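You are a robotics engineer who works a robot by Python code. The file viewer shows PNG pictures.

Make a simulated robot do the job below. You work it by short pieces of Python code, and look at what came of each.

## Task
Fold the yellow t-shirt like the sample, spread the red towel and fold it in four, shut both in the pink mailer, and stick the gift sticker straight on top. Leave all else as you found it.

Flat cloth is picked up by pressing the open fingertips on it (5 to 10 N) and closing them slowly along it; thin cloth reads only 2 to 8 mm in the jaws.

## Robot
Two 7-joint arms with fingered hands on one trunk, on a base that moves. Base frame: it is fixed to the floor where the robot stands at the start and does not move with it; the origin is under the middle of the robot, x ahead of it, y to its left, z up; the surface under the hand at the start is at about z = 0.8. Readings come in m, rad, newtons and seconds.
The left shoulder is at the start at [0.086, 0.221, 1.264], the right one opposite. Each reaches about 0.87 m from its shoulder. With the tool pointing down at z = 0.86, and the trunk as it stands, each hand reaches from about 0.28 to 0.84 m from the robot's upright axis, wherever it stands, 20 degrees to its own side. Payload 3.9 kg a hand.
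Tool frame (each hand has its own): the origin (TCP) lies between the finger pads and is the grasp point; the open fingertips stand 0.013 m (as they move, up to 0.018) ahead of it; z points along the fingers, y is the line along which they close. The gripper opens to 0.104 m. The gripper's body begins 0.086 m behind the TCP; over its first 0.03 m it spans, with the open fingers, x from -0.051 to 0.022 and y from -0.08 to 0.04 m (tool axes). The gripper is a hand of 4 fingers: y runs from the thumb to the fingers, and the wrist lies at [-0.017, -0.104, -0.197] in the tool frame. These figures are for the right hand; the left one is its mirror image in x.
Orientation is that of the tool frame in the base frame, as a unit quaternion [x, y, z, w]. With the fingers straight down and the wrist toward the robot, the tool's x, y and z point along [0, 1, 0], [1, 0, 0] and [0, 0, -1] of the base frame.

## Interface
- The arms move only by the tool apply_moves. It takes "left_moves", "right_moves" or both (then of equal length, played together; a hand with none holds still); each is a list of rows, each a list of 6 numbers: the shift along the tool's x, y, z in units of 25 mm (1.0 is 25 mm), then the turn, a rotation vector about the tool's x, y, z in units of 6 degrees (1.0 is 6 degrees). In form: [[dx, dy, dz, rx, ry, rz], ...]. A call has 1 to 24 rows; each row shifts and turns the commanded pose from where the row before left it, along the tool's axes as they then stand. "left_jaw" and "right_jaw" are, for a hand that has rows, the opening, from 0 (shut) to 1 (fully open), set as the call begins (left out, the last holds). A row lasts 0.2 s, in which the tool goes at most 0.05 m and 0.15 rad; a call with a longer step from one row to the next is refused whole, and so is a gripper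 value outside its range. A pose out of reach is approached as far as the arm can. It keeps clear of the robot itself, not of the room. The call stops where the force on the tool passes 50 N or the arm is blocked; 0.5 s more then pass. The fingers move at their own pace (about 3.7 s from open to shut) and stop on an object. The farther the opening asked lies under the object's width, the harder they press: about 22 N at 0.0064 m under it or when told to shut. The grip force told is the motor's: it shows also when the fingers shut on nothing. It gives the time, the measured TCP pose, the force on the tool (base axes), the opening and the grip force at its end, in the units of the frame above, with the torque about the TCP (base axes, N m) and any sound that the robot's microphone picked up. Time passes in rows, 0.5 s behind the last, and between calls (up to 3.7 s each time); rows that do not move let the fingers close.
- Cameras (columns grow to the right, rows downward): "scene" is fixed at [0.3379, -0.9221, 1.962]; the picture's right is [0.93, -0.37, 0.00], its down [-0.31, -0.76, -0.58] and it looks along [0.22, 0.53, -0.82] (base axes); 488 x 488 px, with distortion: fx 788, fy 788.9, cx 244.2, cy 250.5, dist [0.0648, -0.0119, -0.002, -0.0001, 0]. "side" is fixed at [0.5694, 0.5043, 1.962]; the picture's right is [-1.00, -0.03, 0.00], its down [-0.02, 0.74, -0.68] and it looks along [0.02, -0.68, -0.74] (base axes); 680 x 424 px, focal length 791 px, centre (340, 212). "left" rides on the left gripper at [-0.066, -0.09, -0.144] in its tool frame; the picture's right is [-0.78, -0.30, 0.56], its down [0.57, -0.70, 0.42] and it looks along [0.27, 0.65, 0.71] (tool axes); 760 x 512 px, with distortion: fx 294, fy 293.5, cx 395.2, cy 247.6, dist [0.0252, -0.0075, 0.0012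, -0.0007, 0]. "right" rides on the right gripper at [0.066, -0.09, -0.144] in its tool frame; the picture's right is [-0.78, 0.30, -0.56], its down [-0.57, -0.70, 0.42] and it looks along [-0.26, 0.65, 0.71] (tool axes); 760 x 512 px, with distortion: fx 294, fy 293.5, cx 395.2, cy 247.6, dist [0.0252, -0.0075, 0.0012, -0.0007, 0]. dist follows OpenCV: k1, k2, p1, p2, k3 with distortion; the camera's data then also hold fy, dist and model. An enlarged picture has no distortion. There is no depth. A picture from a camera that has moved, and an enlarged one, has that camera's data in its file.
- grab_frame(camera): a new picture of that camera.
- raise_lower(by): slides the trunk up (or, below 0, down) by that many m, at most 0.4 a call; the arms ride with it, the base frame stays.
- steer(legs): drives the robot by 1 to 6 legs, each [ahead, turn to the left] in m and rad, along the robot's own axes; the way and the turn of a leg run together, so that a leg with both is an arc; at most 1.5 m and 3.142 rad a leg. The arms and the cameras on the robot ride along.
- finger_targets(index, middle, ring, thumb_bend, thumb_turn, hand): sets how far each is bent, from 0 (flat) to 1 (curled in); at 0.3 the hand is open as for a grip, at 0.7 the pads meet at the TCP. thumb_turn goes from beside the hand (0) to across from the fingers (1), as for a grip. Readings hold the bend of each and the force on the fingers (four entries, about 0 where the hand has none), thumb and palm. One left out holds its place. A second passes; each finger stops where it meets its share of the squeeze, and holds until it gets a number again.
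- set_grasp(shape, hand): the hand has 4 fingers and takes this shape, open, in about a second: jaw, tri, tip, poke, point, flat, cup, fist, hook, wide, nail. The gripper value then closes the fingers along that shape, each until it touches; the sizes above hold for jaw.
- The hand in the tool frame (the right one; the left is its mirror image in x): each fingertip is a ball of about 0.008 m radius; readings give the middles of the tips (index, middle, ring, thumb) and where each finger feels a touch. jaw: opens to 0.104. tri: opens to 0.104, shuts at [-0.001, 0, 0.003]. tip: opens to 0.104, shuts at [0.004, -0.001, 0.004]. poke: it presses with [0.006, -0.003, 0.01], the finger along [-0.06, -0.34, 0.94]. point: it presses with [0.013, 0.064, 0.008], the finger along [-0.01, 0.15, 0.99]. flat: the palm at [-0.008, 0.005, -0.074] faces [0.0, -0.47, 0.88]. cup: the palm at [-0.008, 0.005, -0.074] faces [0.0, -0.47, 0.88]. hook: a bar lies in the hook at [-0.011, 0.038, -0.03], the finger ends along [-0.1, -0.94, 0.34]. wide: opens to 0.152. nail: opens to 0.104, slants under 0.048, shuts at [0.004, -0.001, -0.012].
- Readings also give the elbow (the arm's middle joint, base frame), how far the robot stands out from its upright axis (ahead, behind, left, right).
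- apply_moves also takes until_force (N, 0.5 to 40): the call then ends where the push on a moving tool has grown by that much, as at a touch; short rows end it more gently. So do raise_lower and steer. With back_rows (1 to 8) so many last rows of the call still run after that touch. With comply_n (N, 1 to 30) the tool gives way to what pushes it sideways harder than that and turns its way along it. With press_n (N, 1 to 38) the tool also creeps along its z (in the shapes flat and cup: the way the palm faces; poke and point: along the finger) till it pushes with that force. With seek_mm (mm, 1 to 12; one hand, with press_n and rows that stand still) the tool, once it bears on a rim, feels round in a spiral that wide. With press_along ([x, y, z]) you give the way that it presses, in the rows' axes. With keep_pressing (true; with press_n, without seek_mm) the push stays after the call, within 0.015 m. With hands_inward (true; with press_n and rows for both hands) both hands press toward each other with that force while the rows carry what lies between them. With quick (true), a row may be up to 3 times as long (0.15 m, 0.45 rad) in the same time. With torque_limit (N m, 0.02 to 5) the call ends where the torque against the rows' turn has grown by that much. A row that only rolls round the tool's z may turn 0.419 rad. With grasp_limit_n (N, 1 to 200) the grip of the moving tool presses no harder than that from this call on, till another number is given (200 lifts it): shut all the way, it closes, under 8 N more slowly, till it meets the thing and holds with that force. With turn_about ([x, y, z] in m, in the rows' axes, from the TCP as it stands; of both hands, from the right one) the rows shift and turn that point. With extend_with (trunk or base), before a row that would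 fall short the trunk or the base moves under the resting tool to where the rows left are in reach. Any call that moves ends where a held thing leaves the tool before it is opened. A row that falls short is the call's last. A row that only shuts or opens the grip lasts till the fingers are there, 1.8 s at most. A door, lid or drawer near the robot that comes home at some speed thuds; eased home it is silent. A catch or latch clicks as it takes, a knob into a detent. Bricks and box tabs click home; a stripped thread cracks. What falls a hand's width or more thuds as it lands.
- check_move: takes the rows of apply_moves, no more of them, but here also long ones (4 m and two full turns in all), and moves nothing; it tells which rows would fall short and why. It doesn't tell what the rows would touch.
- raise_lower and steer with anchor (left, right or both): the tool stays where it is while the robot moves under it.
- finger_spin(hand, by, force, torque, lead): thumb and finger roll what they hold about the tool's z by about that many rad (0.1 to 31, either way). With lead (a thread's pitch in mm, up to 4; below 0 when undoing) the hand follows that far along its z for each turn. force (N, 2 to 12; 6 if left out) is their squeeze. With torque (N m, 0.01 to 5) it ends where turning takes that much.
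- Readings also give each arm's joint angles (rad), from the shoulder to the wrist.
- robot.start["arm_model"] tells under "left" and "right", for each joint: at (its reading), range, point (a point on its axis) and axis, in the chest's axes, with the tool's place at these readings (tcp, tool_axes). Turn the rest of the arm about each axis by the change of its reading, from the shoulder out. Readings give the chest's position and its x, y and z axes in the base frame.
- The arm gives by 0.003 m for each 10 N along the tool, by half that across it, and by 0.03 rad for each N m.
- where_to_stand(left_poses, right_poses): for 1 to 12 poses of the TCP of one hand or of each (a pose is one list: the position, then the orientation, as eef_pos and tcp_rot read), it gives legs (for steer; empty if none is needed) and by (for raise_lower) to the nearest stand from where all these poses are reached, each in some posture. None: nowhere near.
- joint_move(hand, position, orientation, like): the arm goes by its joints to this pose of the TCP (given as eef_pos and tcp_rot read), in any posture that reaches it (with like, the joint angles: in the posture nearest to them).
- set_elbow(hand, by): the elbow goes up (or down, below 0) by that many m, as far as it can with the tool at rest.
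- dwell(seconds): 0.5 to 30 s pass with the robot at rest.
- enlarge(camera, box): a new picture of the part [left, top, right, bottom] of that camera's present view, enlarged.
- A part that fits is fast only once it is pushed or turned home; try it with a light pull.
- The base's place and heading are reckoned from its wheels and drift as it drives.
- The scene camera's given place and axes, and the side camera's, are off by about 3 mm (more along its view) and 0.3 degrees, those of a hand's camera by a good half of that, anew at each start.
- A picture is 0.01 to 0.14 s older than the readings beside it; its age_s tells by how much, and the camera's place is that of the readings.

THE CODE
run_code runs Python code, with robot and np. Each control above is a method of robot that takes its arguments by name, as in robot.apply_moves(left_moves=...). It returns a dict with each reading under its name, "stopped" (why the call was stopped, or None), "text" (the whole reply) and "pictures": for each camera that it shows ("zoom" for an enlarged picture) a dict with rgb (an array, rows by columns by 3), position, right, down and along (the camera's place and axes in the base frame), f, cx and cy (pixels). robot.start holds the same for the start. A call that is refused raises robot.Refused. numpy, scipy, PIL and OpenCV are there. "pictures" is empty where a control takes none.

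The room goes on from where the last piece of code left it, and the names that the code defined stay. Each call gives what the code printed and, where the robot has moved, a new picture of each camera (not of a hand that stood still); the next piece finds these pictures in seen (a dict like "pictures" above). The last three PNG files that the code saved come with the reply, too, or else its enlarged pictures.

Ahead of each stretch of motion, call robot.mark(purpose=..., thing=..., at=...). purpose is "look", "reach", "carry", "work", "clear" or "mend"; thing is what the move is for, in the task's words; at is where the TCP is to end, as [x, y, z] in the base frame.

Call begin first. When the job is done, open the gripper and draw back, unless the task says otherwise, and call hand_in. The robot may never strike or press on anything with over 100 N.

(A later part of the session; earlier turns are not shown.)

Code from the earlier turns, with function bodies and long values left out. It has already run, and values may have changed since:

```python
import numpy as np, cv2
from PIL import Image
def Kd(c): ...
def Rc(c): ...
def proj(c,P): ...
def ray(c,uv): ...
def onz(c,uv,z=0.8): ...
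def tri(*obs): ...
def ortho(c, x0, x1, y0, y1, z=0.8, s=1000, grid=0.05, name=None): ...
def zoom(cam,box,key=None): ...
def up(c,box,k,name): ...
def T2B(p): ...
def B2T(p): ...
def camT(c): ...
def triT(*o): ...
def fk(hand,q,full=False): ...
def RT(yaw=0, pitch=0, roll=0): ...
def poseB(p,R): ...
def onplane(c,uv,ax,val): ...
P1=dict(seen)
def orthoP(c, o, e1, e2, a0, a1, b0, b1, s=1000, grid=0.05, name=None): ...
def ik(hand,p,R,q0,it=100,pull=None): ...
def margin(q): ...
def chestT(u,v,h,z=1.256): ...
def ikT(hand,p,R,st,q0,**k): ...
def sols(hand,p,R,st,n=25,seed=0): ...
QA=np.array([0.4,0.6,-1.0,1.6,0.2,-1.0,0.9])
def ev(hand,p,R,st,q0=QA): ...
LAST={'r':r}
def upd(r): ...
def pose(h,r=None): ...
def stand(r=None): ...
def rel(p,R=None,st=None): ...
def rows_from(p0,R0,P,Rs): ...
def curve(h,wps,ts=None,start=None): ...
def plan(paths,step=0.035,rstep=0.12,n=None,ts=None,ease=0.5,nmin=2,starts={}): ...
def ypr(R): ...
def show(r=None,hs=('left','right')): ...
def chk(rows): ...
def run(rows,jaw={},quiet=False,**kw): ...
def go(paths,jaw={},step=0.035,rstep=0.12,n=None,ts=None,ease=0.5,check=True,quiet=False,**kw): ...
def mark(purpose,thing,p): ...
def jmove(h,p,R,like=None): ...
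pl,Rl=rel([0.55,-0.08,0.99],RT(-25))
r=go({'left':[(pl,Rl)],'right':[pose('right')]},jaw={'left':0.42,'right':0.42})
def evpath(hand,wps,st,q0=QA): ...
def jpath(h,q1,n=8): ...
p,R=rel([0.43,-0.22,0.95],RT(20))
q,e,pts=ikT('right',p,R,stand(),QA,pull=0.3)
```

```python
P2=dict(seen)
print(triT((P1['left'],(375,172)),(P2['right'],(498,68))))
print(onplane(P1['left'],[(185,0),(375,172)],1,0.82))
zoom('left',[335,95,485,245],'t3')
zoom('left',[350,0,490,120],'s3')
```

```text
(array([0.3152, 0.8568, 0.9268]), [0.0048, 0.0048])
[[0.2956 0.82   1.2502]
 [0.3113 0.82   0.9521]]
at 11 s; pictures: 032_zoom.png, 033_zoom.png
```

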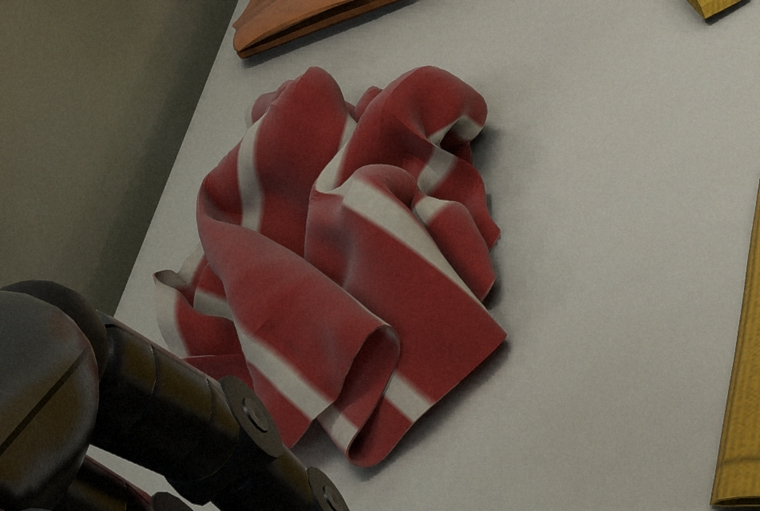

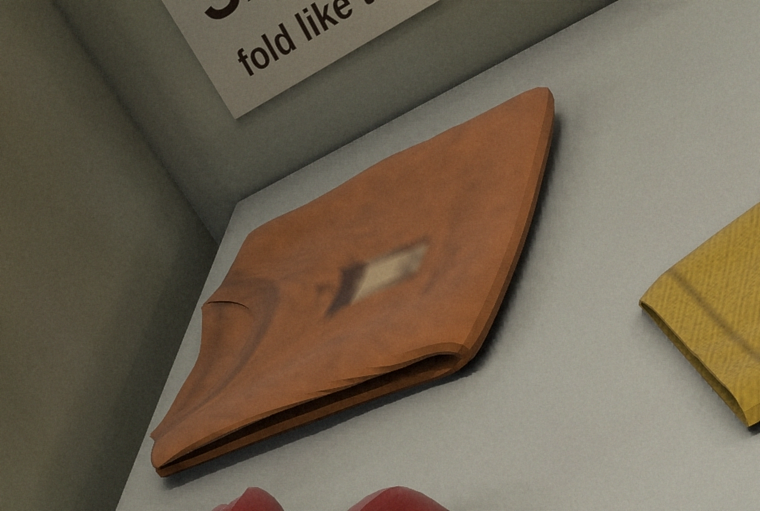

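```python
mark('reach','yellow t-shirt',[0.67,0.21,0.99])
r=upd(robot.steer(legs=[[0.15,np.radians(7)],[0.168,np.radians(-13)],[0.0,np.radians(-59.3)]]))
show(r)
```

```text
left [0.6691 0.2122 0.9898] (np.float64(-25.1), array([-0.003,  0.   , -1.   ])) F [-0.1  0.2 -0.2] w 0.0431 g 0.0 ff [0.0, 0.0, 0.0, 0.0, 0.0, 0.1] elb [0.45 0.59 1.13] q [ 0.96  0.51 -1.11  1.87  0.55 -1.34  1.  ]
right [0.4643 0.1522 0.94  ] (np.float64(25.1), array([ 0.,  0., -1.])) F [0.2 0.1 0.1] w 0.0429 g 0.1 ff [0.1, 0.0, 0.0, 0.0, 0.0, 0.0] elb [ 0.34 -0.13  1.4 ] q [-1.05  2.46  0.78  2.48 -2.54  0.65 -1.48]
t 16.5 stand [0.122 0.288 0.073 1.256]
at 17 s; pictures: scene, right, left, side
```

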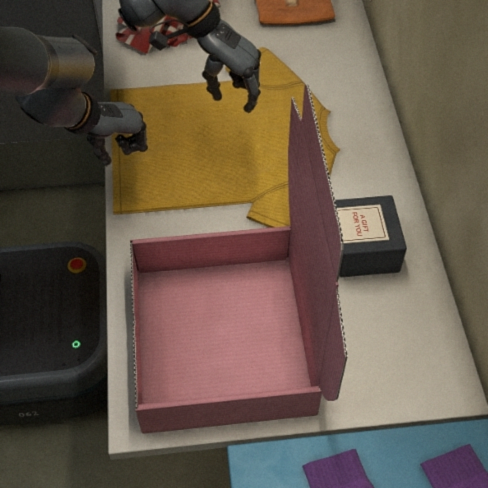

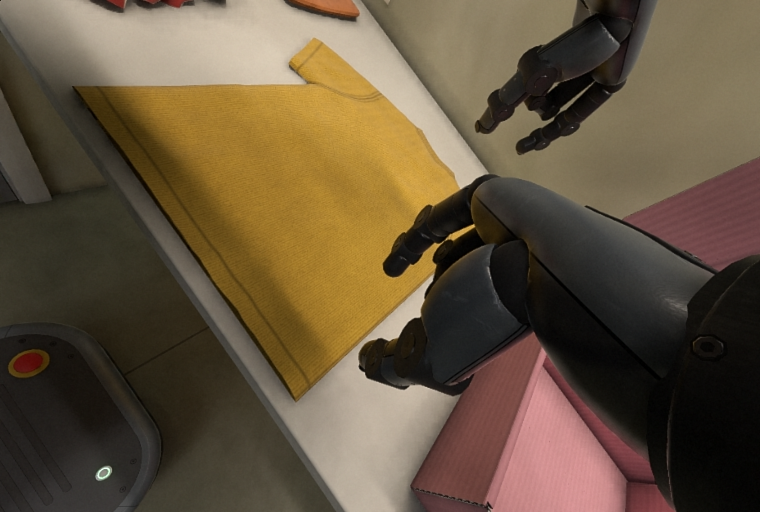

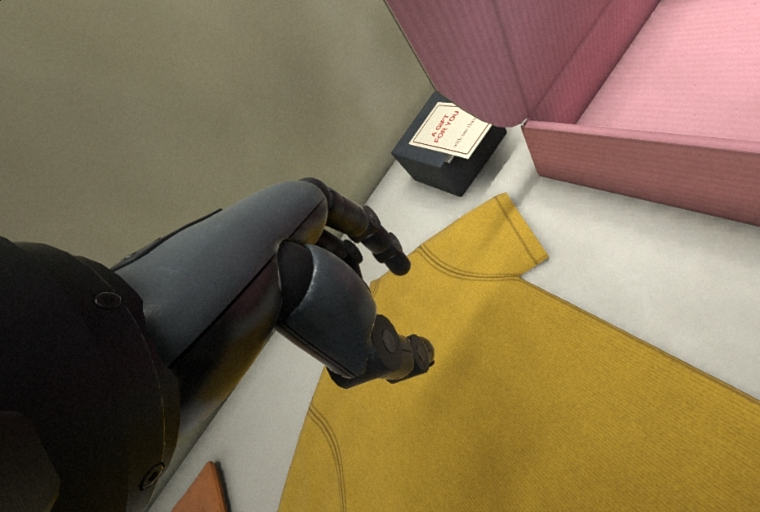

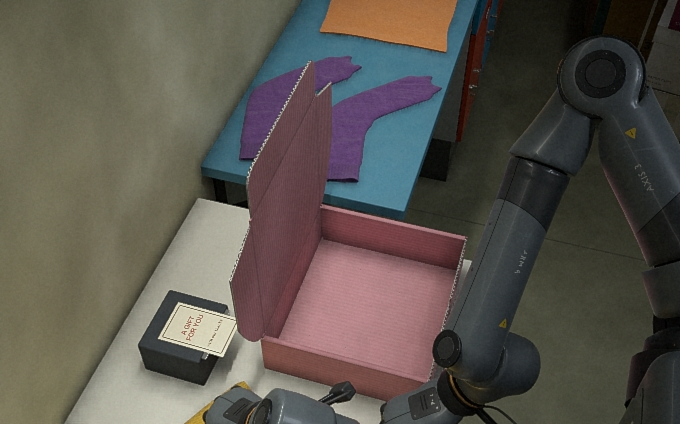

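```python
P3=dict(seen)
def onzT(c,uv,z=0.803): return B2T(onz(c,uv,z))
print('R cam hemR,hemL',onzT(P3['right'],[(296,400),(74,86)]))
print('L cam slv tip, low, armpit',onzT(P3['left'],[(506,192),(549,260),(521,276)]))
def tips(h,r=None):
    r=r or LAST['r']; p,R=pose(h,r); return p+np.array(r[h+'_fingertips'])@R.T
def draw(c,pts,name,col=(0,255,0),rad=3):
    im=np.ascontiguousarray(c['rgb'].copy())
    for uv in proj(c,T2B(np.array(pts,float))):
        if abs(uv[0])<5000: cv2.circle(im,(int(round(uv[0])),int(round(uv[1]))),rad,col,1)
    Image.fromarray(im).save(name)
z=zoom('scene',[70,40,290,200])
draw(z,np.r_[tips('left'),tips('right')],'d1.png',rad=8)
ortho(camT(P3['right']),0.38,0.9,-0.05,0.62,z=0.803,s=1400,name='o1.png')
ortho(camT(P3['left']),0.45,0.95,-0.1,0.5,z=0.803,s=1500,name='o2.png')
```

```text
R cam hemR,hemL [[0.4298 0.1252 0.803 ]
 [0.4256 0.4577 0.803 ]]
L cam slv tip, low, armpit [[0.7744 0.0319 0.803 ]
 [0.6798 0.0934 0.803 ]
 [0.6949 0.1234 0.803 ]]
at 17 s; pictures: d1.png, o1.png, o2.png
```

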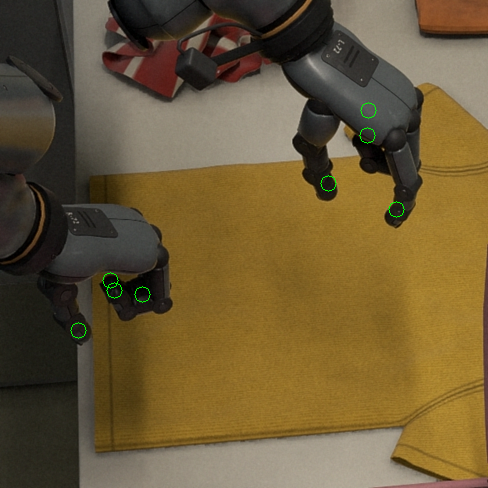

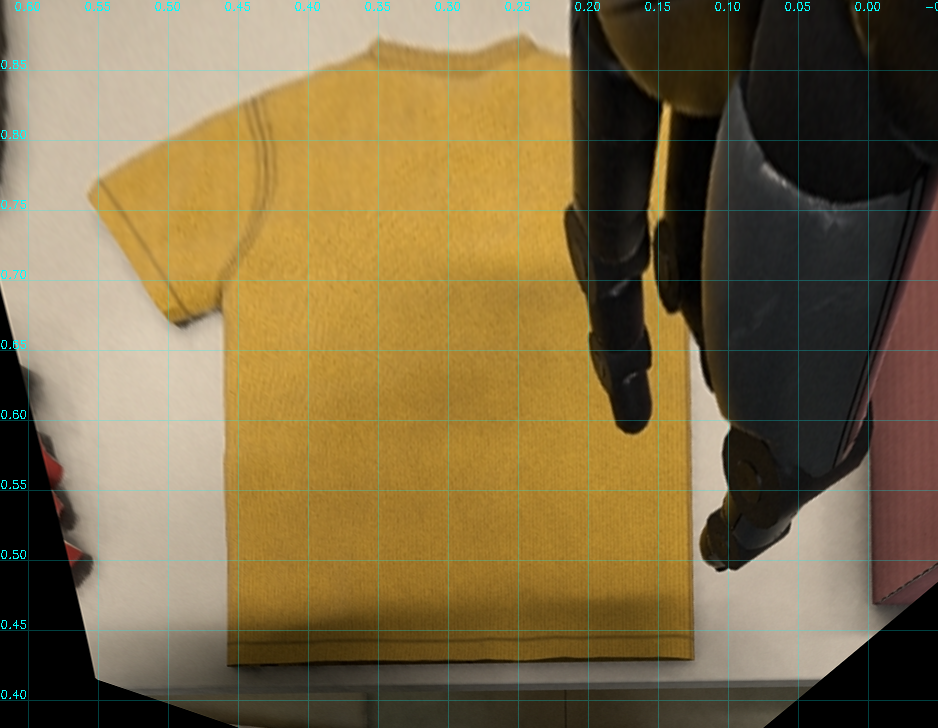

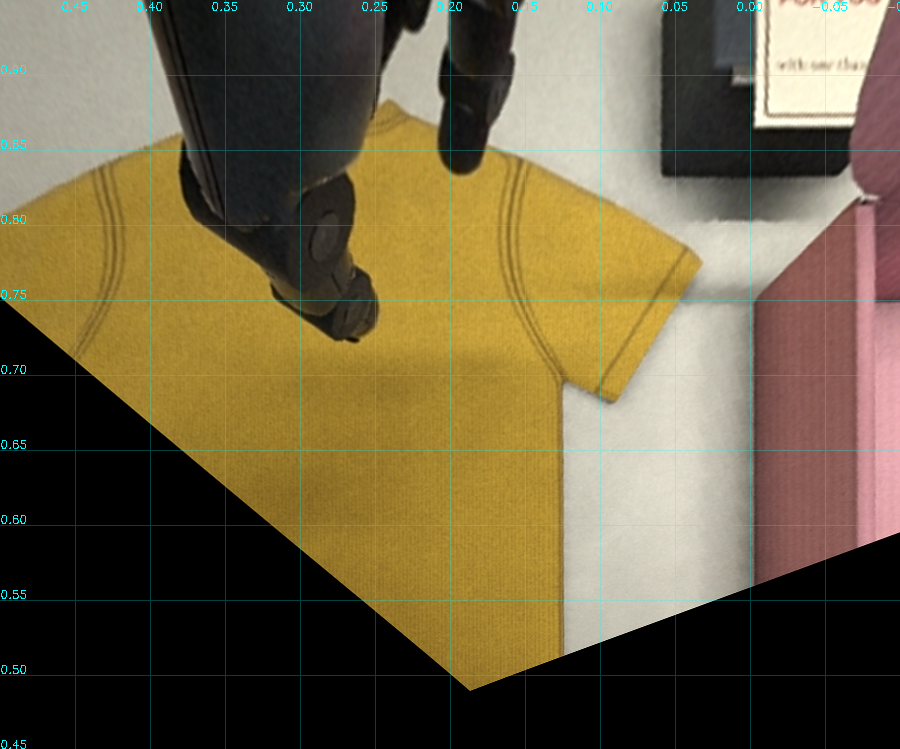

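```python
p,R=np.array([0.49,0.145,0.885]),RT(15)
q,e,pts=ikT('right',p,R,stand(),np.array([-0.1,0.9,-0.9,2.4,-0.3,-1.1,1.0]),pull=0.1); print(p,q,e,pts[3])
jpath('right',q)
```

```text
[0.49  0.145 0.885] [-0.0919  1.0745 -0.859   2.4847 -0.0077 -1.1189  1.0205] 7.945296466416007e-08 [ 0.1891 -0.1788  1.0979]
0.0 tcp [0.46 0.15 0.94] dir [ 0.  0. -1.] wr [0.37 0.09 1.14] elb [ 0.34 -0.13  1.4 ]
0.12 tcp [0.43 0.16 0.95] dir [-0.22  0.47 -0.86] wr [0.37 0.06 1.15] elb [ 0.3  -0.16  1.4 ]
0.25 tcp [0.44 0.19 1.  ] dir [-0.04  0.89 -0.45] wr [0.36 0.05 1.15] elb [ 0.25 -0.19  1.38]
0.38 tcp [0.49 0.2  1.07] dir [0.42 0.91 0.02] wr [0.36 0.04 1.16] elb [ 0.22 -0.21  1.35]
0.5 tcp [0.55 0.16 1.11] dir [0.84 0.48 0.27] wr [0.37 0.03 1.16] elb [ 0.19 -0.22  1.3 ]
0.62 tcp [0.58 0.09 1.1 ] dir [ 0.99 -0.09  0.1 ] wr [0.38 0.03 1.15] elb [ 0.17 -0.22  1.25]
0.75 tcp [0.59 0.06 1.04] dir [ 0.84 -0.4  -0.37] wr [0.38 0.04 1.13] elb [ 0.17 -0.22  1.2 ]
0.88 tcp [0.56 0.07 0.96] dir [ 0.46 -0.31 -0.83] wr [0.39 0.06 1.11] elb [ 0.17 -0.2   1.15]
1.0 tcp [0.49 0.15 0.88] dir [ 0.  0. -1.] wr [0.39 0.1  1.08] elb [ 0.19 -0.18  1.1 ]
at 17 s; pictures: none, as the robot has not moved
```

```python
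def selfmotion(hand,p,R,st,q0,sgn,n=60,every=4):
    c,Rz=chestT(*st); pp=Rz.T@(np.array(p)-c); RR=Rz.T@R
    q,e,pts=ik(hand,pp,RR,q0); prev=None; out=[]
    for i in range(n):
        t,Rt,pts,ax=fk(hand,q,True); J=np.r_[np.cross(ax,t-pts).T,ax.T*0.3]
        nv=np.linalg.svd(J)[2][-1]
        if prev is None: nv=nv*np.sign(nv[1])*sgn
        elif nv@prev<0: nv=-nv
        prev=nv; q,e,pts=ik(hand,pp,RR,q+0.12*nv)
        if e>2e-3: print('end',q.round(2));break
        out.append(q)
        if i%every==0: print(q.round(2),'m%.2f'%margin(q).min(),(Rz@pts[3]+c).round(2))
    return out
qn=np.array(LAST['r']['right_joint angles'])
o=selfmotion('right',[0.465,0.145,0.83],RT(20),stand(),qn,-1)
print(chk(plan({'right':[([0.465,0.145,0.815],RT(20)),([0.47,0.2,0.875],RT(5,0,-20)),([0.47,0.26,0.825],RT(-5,0,-35))]})))
```

```text
end [-1.13  2.55  0.77  2.36 -2.84  0.84 -0.91]
right hand would fall short: row 2, 3, 4, 5, 6, 7, 8, 9, 10, 11, 12, 13 (row 2: joint 1, 2 at its end (1 is at the shoulder); short by 0.03 m and 0.017 rad; another posture of the arm reaches the last pose; with extend_with the robot looks for a place from which the rows are in reach)
at 17 s; pictures: scene, side
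```

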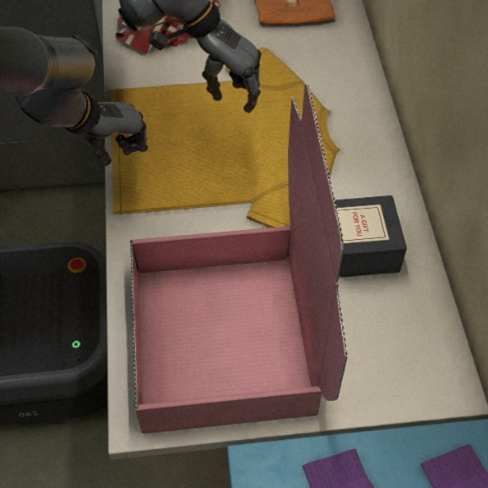

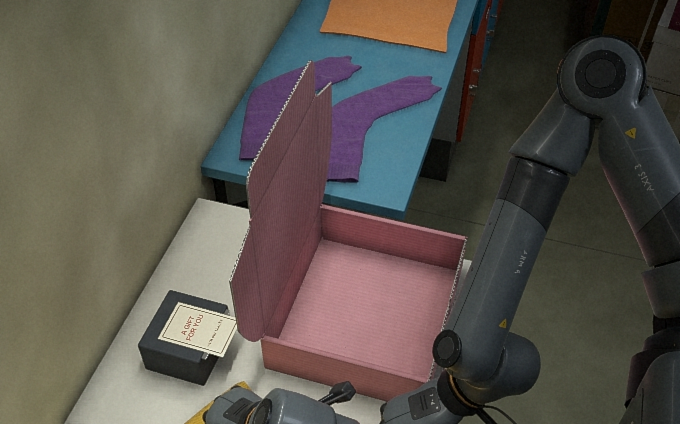

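```python
mark('reach','yellow t-shirt',[0.472,0.437,0.855])
r=go({'left':[([0.55,0.36,0.905],RT(-18)),([0.474,0.436,0.855],RT(-12))]})
p,R=np.array([0.70,0.46,0.90]),RT(33)
q,e,pts=ikT('right',p,R,stand(),np.array([1.0,0.1,-1.3,1.1,0.6,-0.8,0.9]),pull=0.2); print(p,q,e,pts[3])
jpath('right',q)
print(ev('right',[0.739,0.509,0.815],RT(33),stand()))
```

```text
left [0.4734 0.4359 0.856 ] (np.float64(-12.1), array([ 0.001, -0.001, -1.   ])) F [-0.2  0.   0.1] w 0.0431 g 0.1 ff [0.0, 0.1, 0.0, 0.1, 0.1, 0.0] elb [0.23 0.78 1.14] q [ 0.13  1.24 -1.19  2.44 -0.16 -1.06  1.37]
right [0.4639 0.1521 0.94  ] (np.float64(25.1), array([ 0.,  0., -1.])) F [-0.  -0.2 -0.1] w 0.0429 g 0.0 ff [0.0, 0.0, 0.0, 0.1, 0.0, 0.0] elb [ 0.34 -0.13  1.4 ] q [-1.05  2.46  0.78  2.48 -2.54  0.65 -1.48]
   left joints allow a turn about the tool's z of : [1.222, -1.571]
t 19.3 stand [0.122 0.288 0.073 1.256]
[0.7  0.46 0.9 ] [ 1.0345  0.2098 -1.2726  1.3647  0.5439 -1.02    0.9095] 7.524002882373513e-08 [0.4592 0.0793 1.1173]
0.0 tcp [0.46 0.15 0.94] dir [-0. -0. -1.] wr [0.37 0.09 1.14] elb [ 0.34 -0.13  1.4 ]
0.12 tcp [0.53 0.12 1.  ] dir [ 0.01  0.52 -0.86] wr [0.42 0.04 1.17] elb [ 0.27 -0.18  1.39]
0.25 tcp [0.61 0.1  1.09] dir [ 0.4   0.86 -0.31] wr [ 0.46 -0.02  1.2 ] elb [ 0.21 -0.21  1.34]
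0.38 tcp [0.69 0.03 1.18] dir [0.75 0.57 0.34] wr [ 0.49 -0.06  1.2 ] elb [ 0.2  -0.23  1.27]
0.5 tcp [ 0.75 -0.04  1.18] dir [ 0.87 -0.11  0.48] wr [ 0.53 -0.07  1.17] elb [ 0.22 -0.21  1.18]
0.62 tcp [ 0.81 -0.04  1.1 ] dir [ 0.86 -0.5   0.02] wr [ 0.59 -0.03  1.13] elb [ 0.28 -0.18  1.11]
0.75 tcp [0.84 0.09 1.  ] dir [ 0.73 -0.37 -0.57] wr [0.64 0.08 1.1 ] elb [ 0.35 -0.11  1.08]
0.88 tcp [0.81 0.29 0.94] dir [ 0.4  -0.07 -0.91] wr [0.66 0.23 1.09] elb [ 0.42 -0.02  1.08]
1.0 tcp [0.7  0.46 0.9 ] dir [ 0.  0. -1.] wr [0.62 0.39 1.1 ] elb [0.46 0.08 1.12]
e0.000 m0.18 j2 axis0.32 elb[0.43 0.2  1.13] q[ 1.1 -0.2 -1.4  0.5  0.8 -0.6  0.8]
at 19 s; pictures: scene, left, side
```

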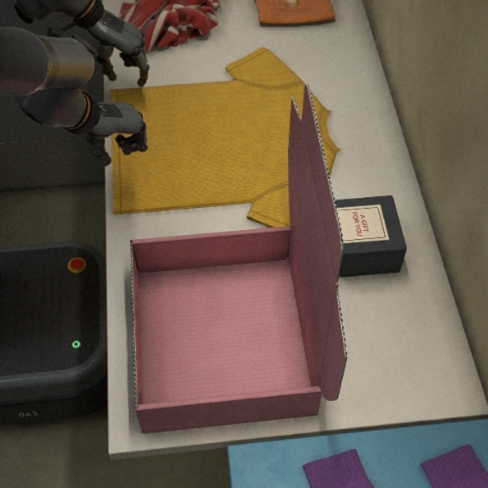

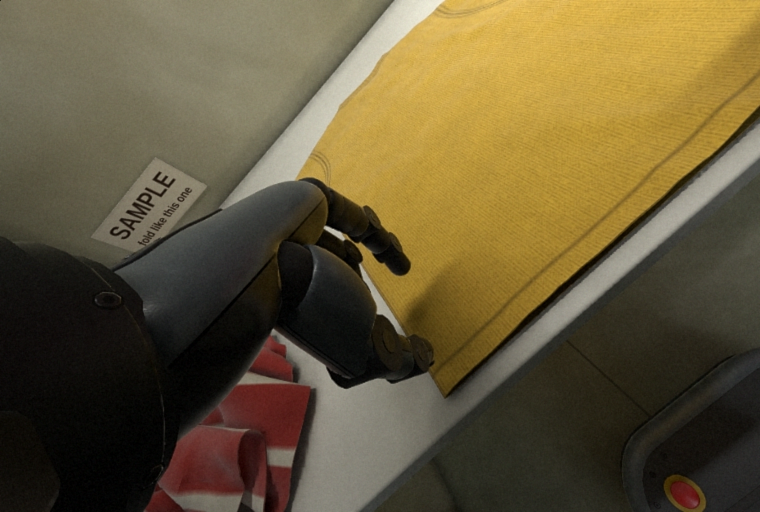

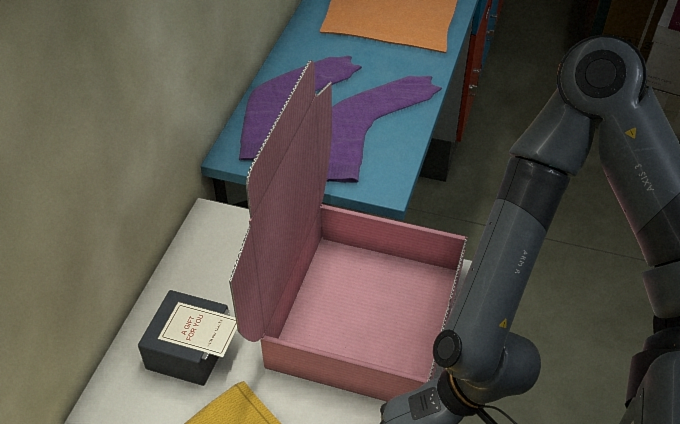

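```python
P4=dict(seen)
print('hemL',onzT(P4['left'],[(446,396)]))
p,R=np.array([0.515,0.20,0.90]),RT(22)
q,e,pts=ikT('right',p,R,stand(),np.array([0,0.9,-0.9,2.4,0,-1.1,1.0]),pull=0.1); print(p,q,e,pts[3])
jpath('right',q)
if e<1e-3 and margin(q).min()>0.05:
    mark('reach','yellow t-shirt',[0.739,0.509,0.85])
    r=jmove('right',p,R,like=q); show(r)
```

```text
hemL [[0.4346 0.4588 0.803 ]]
[0.515 0.2   0.9  ] [ 0.0988  0.8987 -0.9275  2.4271  0.0923 -1.2317  0.881 ] 7.756657197064471e-08 [ 0.2367 -0.1455  1.0602]
0.0 tcp [0.46 0.15 0.94] dir [-0. -0. -1.] wr [0.37 0.09 1.14] elb [ 0.34 -0.13  1.4 ]
0.12 tcp [0.44 0.16 0.96] dir [-0.2   0.48 -0.85] wr [0.37 0.06 1.15] elb [ 0.29 -0.16  1.4 ]
0.25 tcp [0.46 0.2  1.02] dir [ 0.01  0.91 -0.42] wr [0.37 0.04 1.16] elb [ 0.24 -0.19  1.37]
0.38 tcp [0.52 0.19 1.1 ] dir [0.45 0.88 0.12] wr [0.37 0.03 1.17] elb [ 0.21 -0.21  1.33]
0.5 tcp [0.58 0.14 1.15] dir [0.83 0.39 0.4 ] wr [0.38 0.03 1.16] elb [ 0.18 -0.22  1.28]
0.62 tcp [0.61 0.07 1.13] dir [ 0.96 -0.2   0.2 ] wr [0.4  0.03 1.16] elb [ 0.17 -0.22  1.22]
0.75 tcp [0.62 0.05 1.06] dir [ 0.82 -0.46 -0.34] wr [0.41 0.05 1.14] elb [ 0.18 -0.21  1.16]
0.88 tcp [0.59 0.1  0.97] dir [ 0.47 -0.31 -0.83] wr [0.42 0.08 1.11] elb [ 0.2  -0.18  1.11]
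1.0 tcp [0.52 0.2  0.9 ] dir [ 0.  0. -1.] wr [0.42 0.15 1.1 ] elb [ 0.24 -0.15  1.06]
left [0.474  0.4357 0.8553] (np.float64(-12.1), array([ 0.,  0., -1.])) F [-0.1 -0.1 -0.2] w 0.0431 g 0.0 ff [0.0, 0.1, 0.0, 0.1, 0.0, 0.0] elb [0.23 0.78 1.14] q [ 0.13  1.24 -1.19  2.44 -0.15 -1.06  1.37]
right [0.5149 0.2004 0.8991] (np.float64(21.8), array([-0.003, -0.001, -1.   ])) F [ 0.  -0.1 -0.1] w 0.0429 g 0.0 ff [0.0, 0.0, 0.0, 0.0, 0.0, 0.1] elb [ 0.23 -0.14  1.06] q [ 0.08  0.89 -0.91  2.43  0.09 -1.24  0.87]
t 23.6 stand [0.122 0.288 0.073 1.256]
at 24 s; pictures: scene, right, side
```

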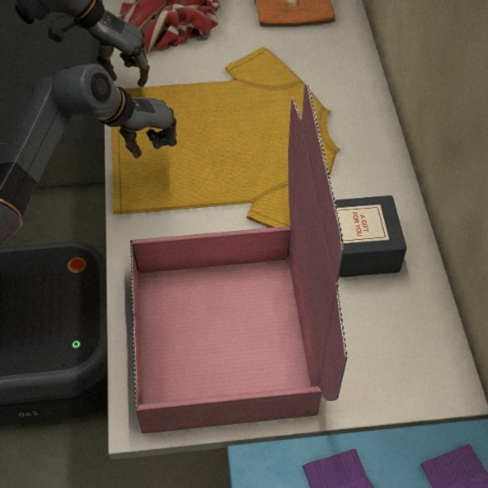

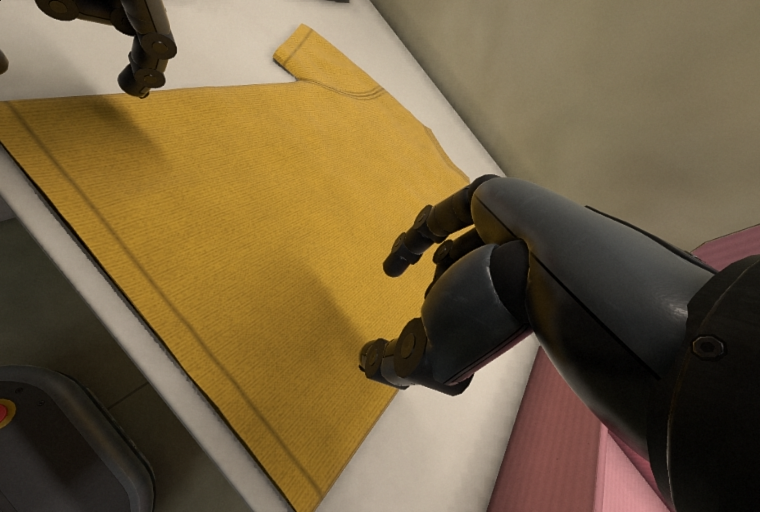

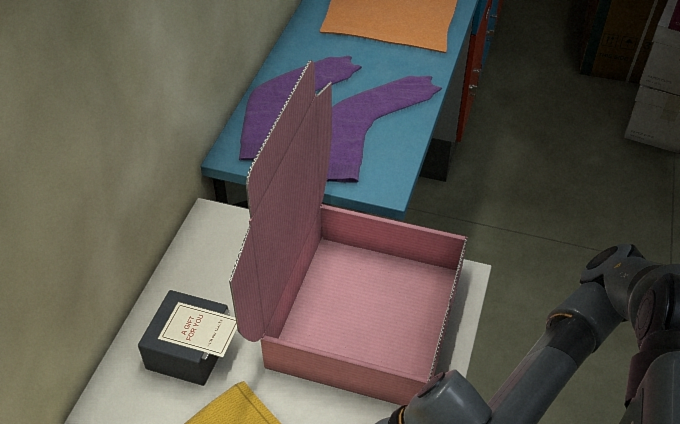

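```python
mark('reach','yellow t-shirt',[0.737,0.508,0.823])
paths={'left':[([0.474,0.437,0.85],RT(-12)),([0.474,0.4385,0.824],RT(-12))],
       'right':[([0.70,0.46,0.87],RT(34)),([0.737,0.508,0.824],RT(36))]}
r=go(paths,ts=[0.78,1])
```

```text
left [0.4742 0.4387 0.8239] (np.float64(-12.1), array([ 0.,  0., -1.])) F [ 0.  -0.1 -0.2] w 0.0431 g 0.0 ff [0.0, 0.0, 0.1, 0.0, 0.0, 0.2] elb [0.22 0.77 1.12] q [ 0.11  1.19 -1.21  2.34 -0.21 -1.    1.38]
right [0.736  0.5085 0.8256] (np.float64(36.4), array([-0.003,  0.003, -1.   ])) F [-0.1 -0.   0.3] w 0.0429 g 0.1 ff [0.1, 0.0, 0.1, 0.0, 0.0, 0.0] elb [0.43 0.18 1.12] q [ 1.07 -0.15 -1.27  0.69  0.64 -0.71  0.67]
   left joints allow a turn about the tool's z of : [1.222, -1.745]
   right joints allow a turn about the tool's z of : [0.175, -0.349]
t 27.2 stand [0.122 0.288 0.073 1.256]
at 27 s; pictures: scene, right, left, side
```

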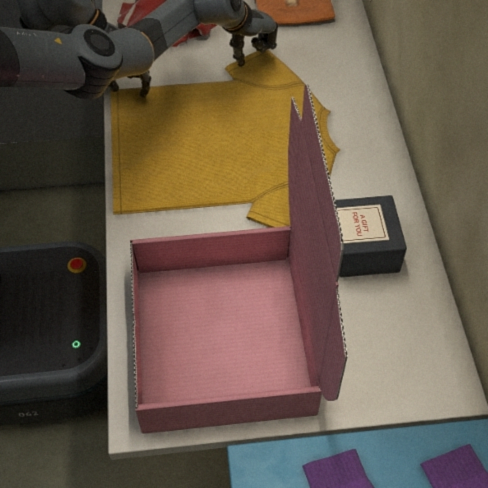

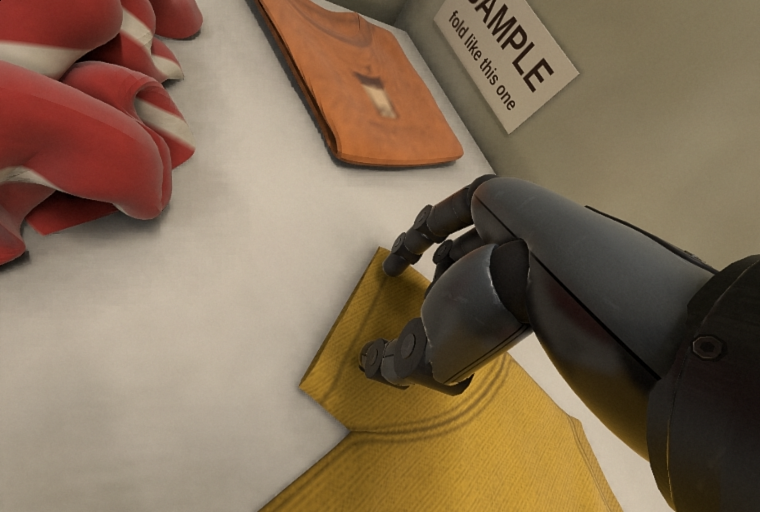

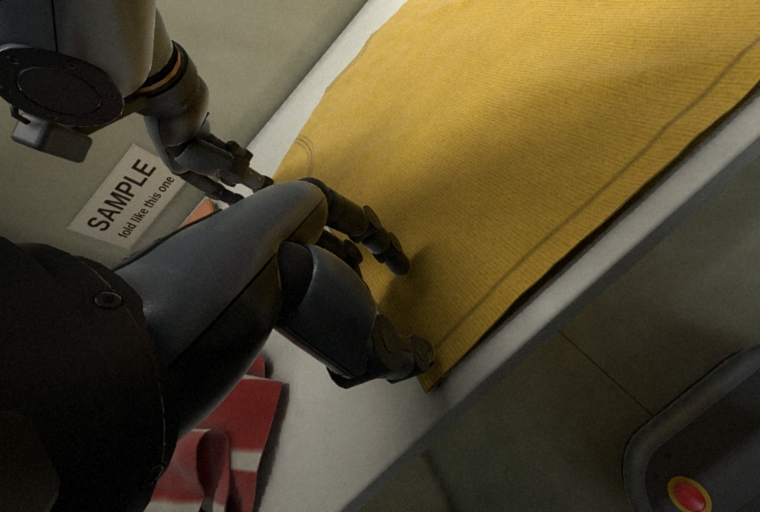

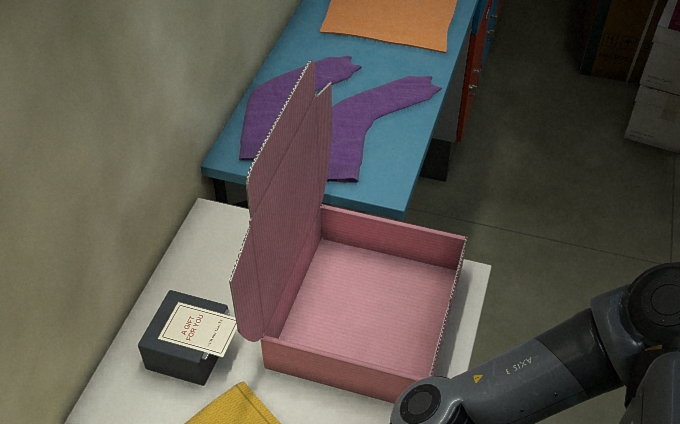

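```python
P5=dict(seen)
print('slv tip,low,armpit, shoulder edge',onzT(P5['right'],[(380,247),(300,386),(350,431),(428,283)],0.804))
print(tips('right')[[0,3]],tips('left')[[0,3]])
print('hem',onzT(P5['left'],[(427,391)],0.804))
print('sample',onzT(P5['right'],[(337,162),(462,157)],0.81))
ortho(camT(P5['right']),0.55,1.0,0.4,0.9,z=0.81,s=1800,name='o1.png')
```

```text
slv tip,low,armpit, shoulder edge [[0.7679 0.5521 0.804 ]
 [0.6775 0.494  0.804 ]
 [0.6921 0.4611 0.804 ]
 [0.7961 0.512  0.804 ]]
[[0.7538 0.5322 0.8213]
 [0.7108 0.4896 0.8222]] [[0.5003 0.4243 0.8199]
 [0.444  0.4457 0.821 ]]
hem [[0.4336 0.4582 0.804 ]]
sample [[0.7627 0.6258 0.81  ]
 [0.9409 0.6269 0.81  ]]
at 27 s; pictures: o1.png
```

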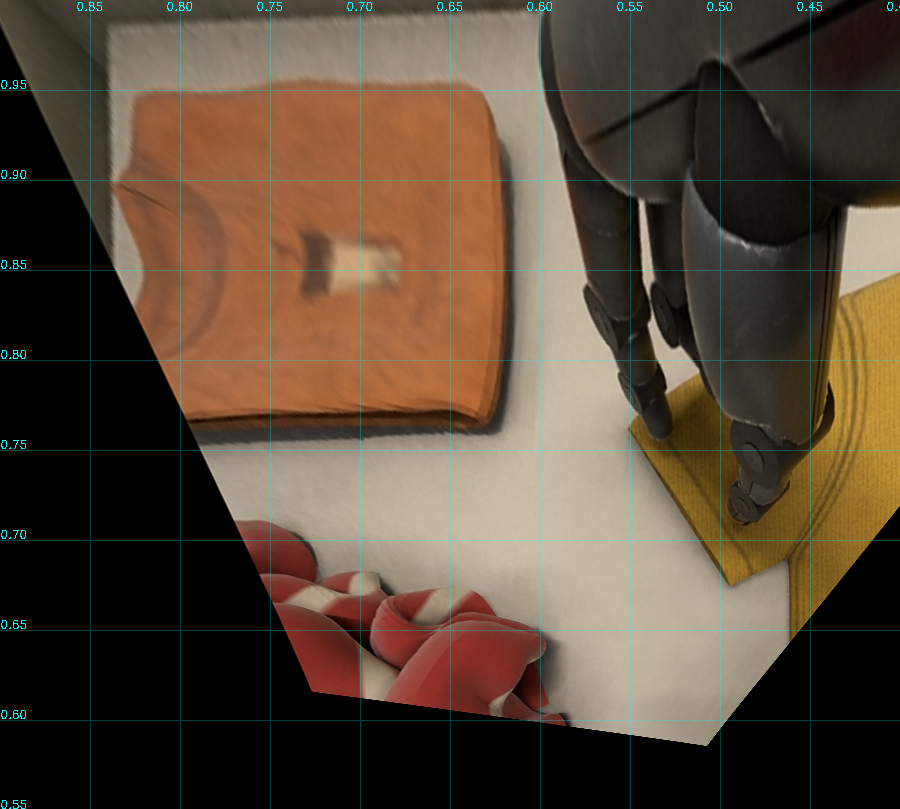

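```python
mark('work','yellow t-shirt',[0.737,0.508,0.813])
Z6=[0,0,0,0,0,0]
r=run({'left':[[0,0,0.1,0,0,0]]*2+[Z6]*3,'right':[[0,0,0.12,0,0,0]]*2+[Z6]*3},press_n=7)
print(r['text'][-600:])
```

```text
left [0.4743 0.4383 0.8136] (np.float64(-12.0), array([ 0.004, -0.001, -1.   ])) F [0.  1.4 8.9] w 0.0435 g 0.1 ff [0.0, 0.0, 0.0, 0.0, 0.0, 0.1] elb [0.22 0.77 1.12] q [ 0.1   1.17 -1.21  2.3  -0.24 -0.98  1.39]
right [0.7359 0.5095 0.8125] (np.float64(36.4), array([-0.001,  0.004, -1.   ])) F [ 0.3 -1.3  8. ] w 0.0433 g 0.1 ff [0.0, 0.0, 0.0, 0.1, 0.1, 0.0] elb [0.42 0.2  1.12] q [ 1.08 -0.22 -1.29  0.57  0.67 -0.65  0.63]
   left_mean force : [0.59, 0.8, 6.24]
   right_mean force : [0.43, -0.78, 4.5]
   left joints allow a turn about the tool's z of : [1.396, -1.571]
   right joints allow a turn about the tool's z of : [0.0, -0.175]
t 28.3 stand [0.122 0.288 0.073 1.256]
0084, 0.0284, 0.0043], [-0.0112, -0.0022, -0.0461], [-0.0298, -0.0067, -0.055], [-0.0003, -0.0315, 0.0034]]
right_joint angles: [1.079, -0.215, -1.286, 0.571, 0.674, -0.646, 0.632]
right_elbow: [0.4631, 0.079, 1.1168]
left joints allow a turn about the tool's z of: [1.396, -1.571]
right joints allow a turn about the tool's z of: [0.0, -0.175]
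trunk travel left (down, up): [-0.709, 0.231]
robot x, y, heading: [0.1946, 0.2445, -0.271]
stands out: [0.67, 0.24, 0.55, 0.3]
chest position: [0.1939, 0.2466, 1.2561]
chest axes: [[0.9646, -0.2638, 0.0015], [0.2638, 0.9646, 0.0004], [-0.0015, 0.0, 1.0]]
at 29 s; pictures: scene, right, left, side
```

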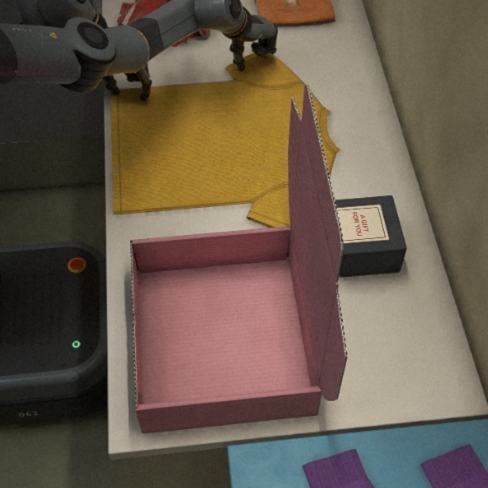

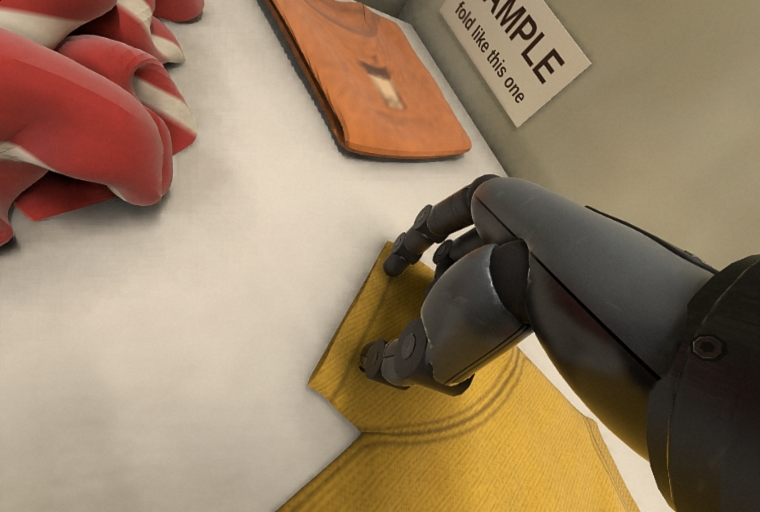

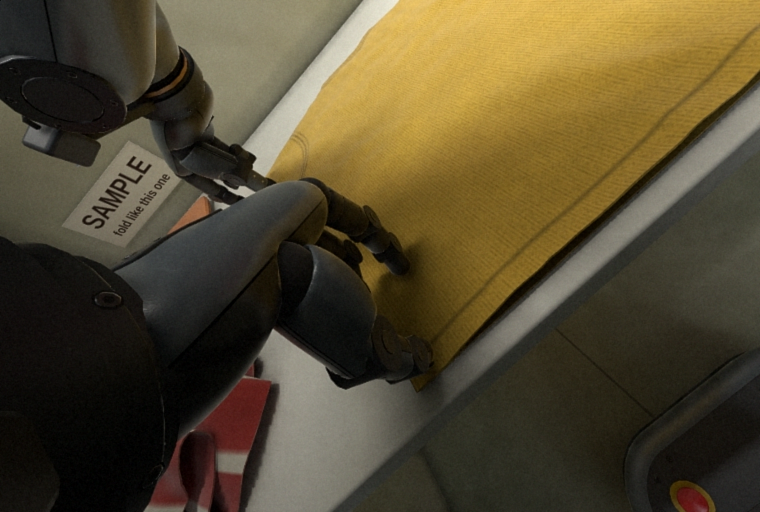

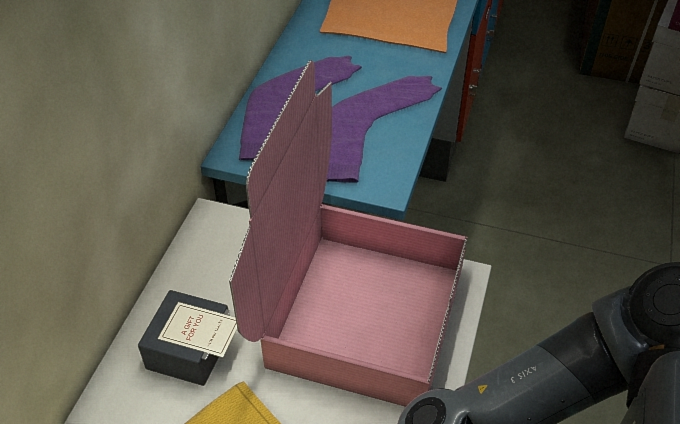

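```python
def tq(h,r=None):
    r=r or LAST['r']; p,R=pose(h,r)
    F=R.T@B2T(np.array(r[h+'_wrist_force'])); T=R.T@B2T(np.array(r[h+'_wrist_torque']))
    return F.round(2),T.round(3)
print(tq('left'),tq('right'))
L=[[0,0.018/7/0.025,0,0,0,0]]*7+[Z6]*2
r=run({'left':L,'right':[Z6]*9},jaw={'left':0,'right':0},press_n=7)
print(r['left_fingertips'],r['right_fingertips'])
```

```text
(array([ 1.33, -0.21, -8.9 ]), array([-0.032, -0.017, -0.04 ])) (array([-1.18, -0.44, -8.01]), array([0.034, 0.024, 0.01 ]))
left [0.4921 0.4333 0.8142] (np.float64(-12.1), array([ 0.006, -0.005, -1.   ])) F [ 0.2 -1.1  9.6] w 0.0 g 11.7 ff [0.1, 0.0, 0.1, 0.0, 0.0, 0.1] elb [0.23 0.76 1.11] q [ 0.14  1.13 -1.2   2.27 -0.18 -0.98  1.36]
right [0.7343 0.51   0.8129] (np.float64(36.4), array([-0.002,  0.005, -1.   ])) F [-1.4  0.2  6. ] w 0.0 g 21.7 ff [0.0, 0.0, 0.0, 0.0, 0.0, 0.0] elb [0.42 0.2  1.12] q [ 1.08 -0.21 -1.28  0.58  0.67 -0.65  0.64]
   left_mean force : [0.04, -0.57, 7.94]
   right_mean force : [-0.54, -0.06, 6.99]
   left joints allow a turn about the tool's z of : [1.396, -1.396]
   right joints allow a turn about the tool's z of : [0.0, -0.175]
t 30.8 stand [0.122 0.288 0.073 1.256]
[[-0.0071, 0.0059, 0.0051], [0.0115, -0.0023, -0.0462], [0.0296, -0.0073, -0.0545], [0.0009, -0.0092, 0.0045]] [[0.0075, 0.0031, 0.004], [-0.0114, -0.0028, -0.048], [-0.0303, -0.007, -0.056], [-0.0011, -0.0109, 0.0025]]
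at 31 s; pictures: scene, right, left, side
```

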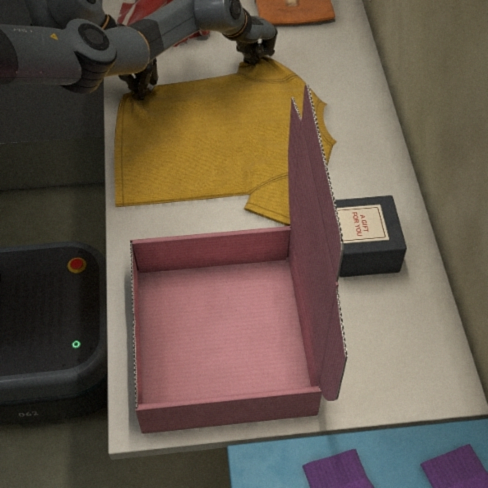

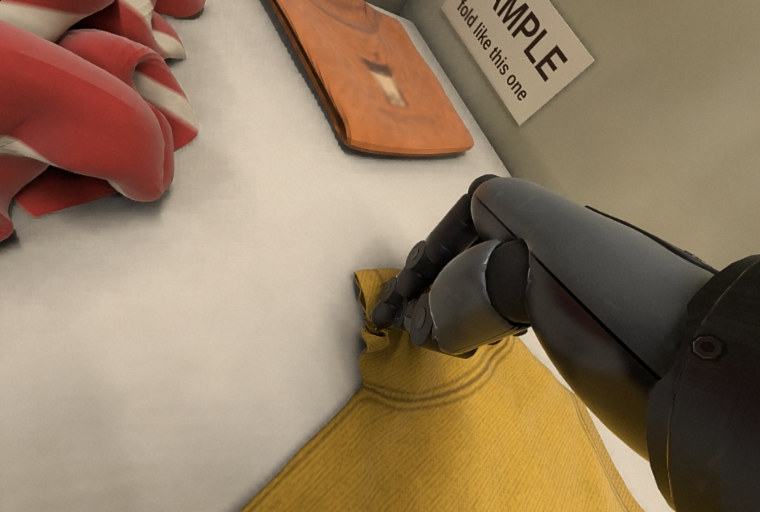

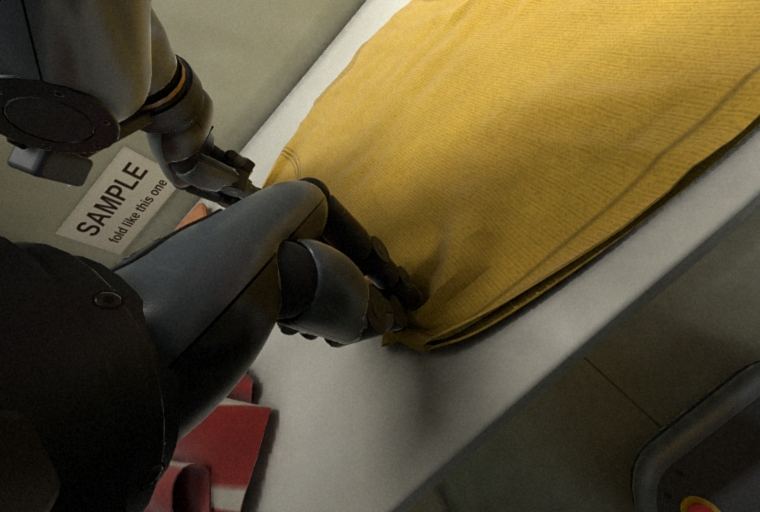

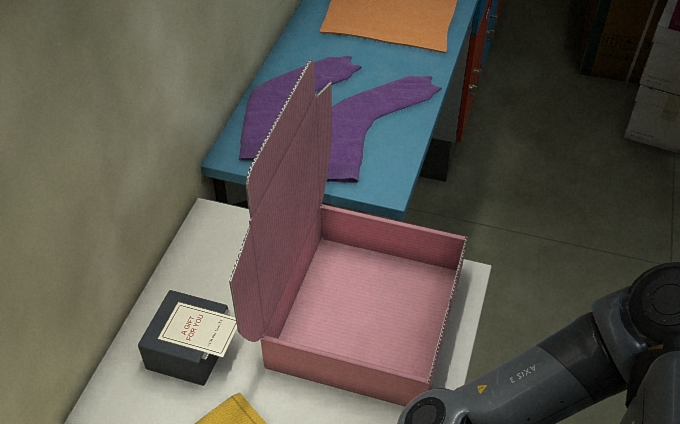

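```python
zoom('right',[320,240,470,390])
zoom('left',[340,250,500,380])
zs=zoom('scene',[100,30,350,240])
ortho(camT(zs),0.38,1.0,-0.05,0.65,z=0.803,s=1400,name='o1.png')
Image.fromarray(zoom('right',[320,240,470,390])['rgb']).save('z1.png')
Image.fromarray(zoom('left',[340,250,500,380])['rgb']).save('z2.png')
```

```text
at 32 s; pictures: o1.png, z1.png, z2.png
```

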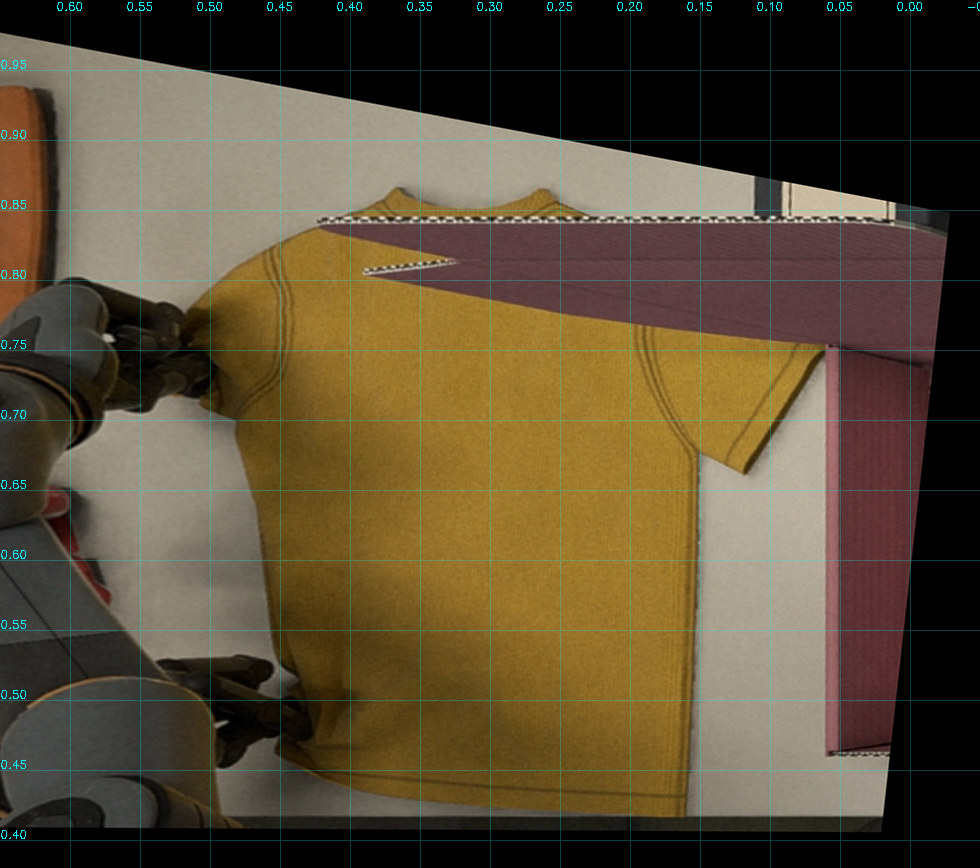

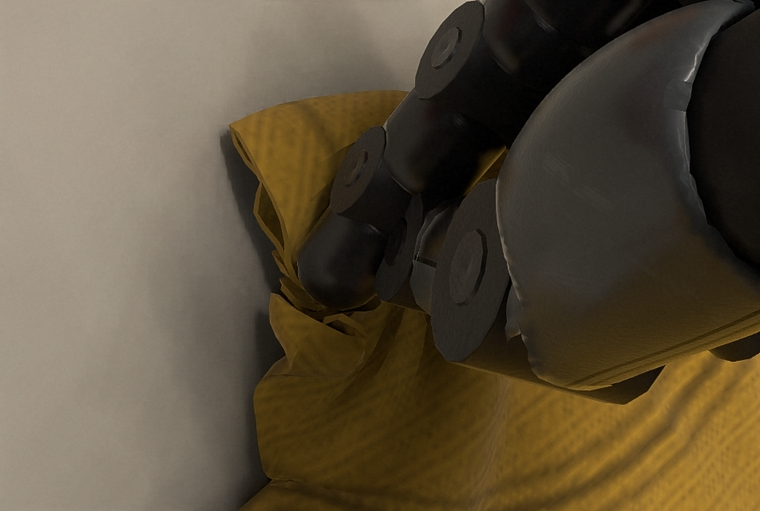

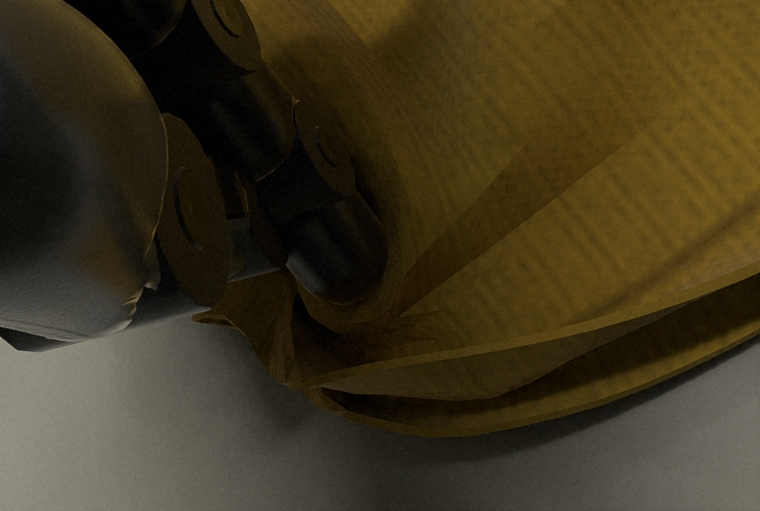

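```python
mark('work','yellow t-shirt',[0.73,0.42,0.90])
r=go({'left':[([0.488,0.428,0.838],RT(-9,0,4)),([0.485,0.405,0.858],RT(-4,0,12))],
      'right':[([0.733,0.49,0.858],RT(31,0,3)),([0.732,0.43,0.90],RT(22,0,12))]},ts=[0.5,1],step=0.02)
```

```text
left [0.4847 0.4055 0.8534] (np.float64(-3.5), array([ 0.01 ,  0.217, -0.976])) F [-0.   0.1 -0.3] w 0.0 g 2.4 ff [0.1, 0.0, 0.0, 0.0, 0.1, 0.0] elb [0.26 0.71 1.06] q [ 0.24  0.87 -1.28  2.32 -0.23 -1.56  1.29]
right [0.7325 0.4286 0.8967] (np.float64(21.5), array([-0.072,  0.191, -0.979])) F [ 0.2 -0.1 -0.1] w 0.0 g 3.0 ff [0.1, 0.0, 0.1, 0.0, 0.0, 0.0] elb [0.45 0.05 1.11] q [ 0.97  0.3  -1.2   1.37  0.58 -0.92  1.05]
   left joints allow a turn about the tool's z of : [2.094, -1.222]
   right joints allow a turn about the tool's z of : [1.222, -1.222]
t 34.6 stand [0.122 0.288 0.073 1.256]
at 35 s; pictures: scene, right, left, side
```

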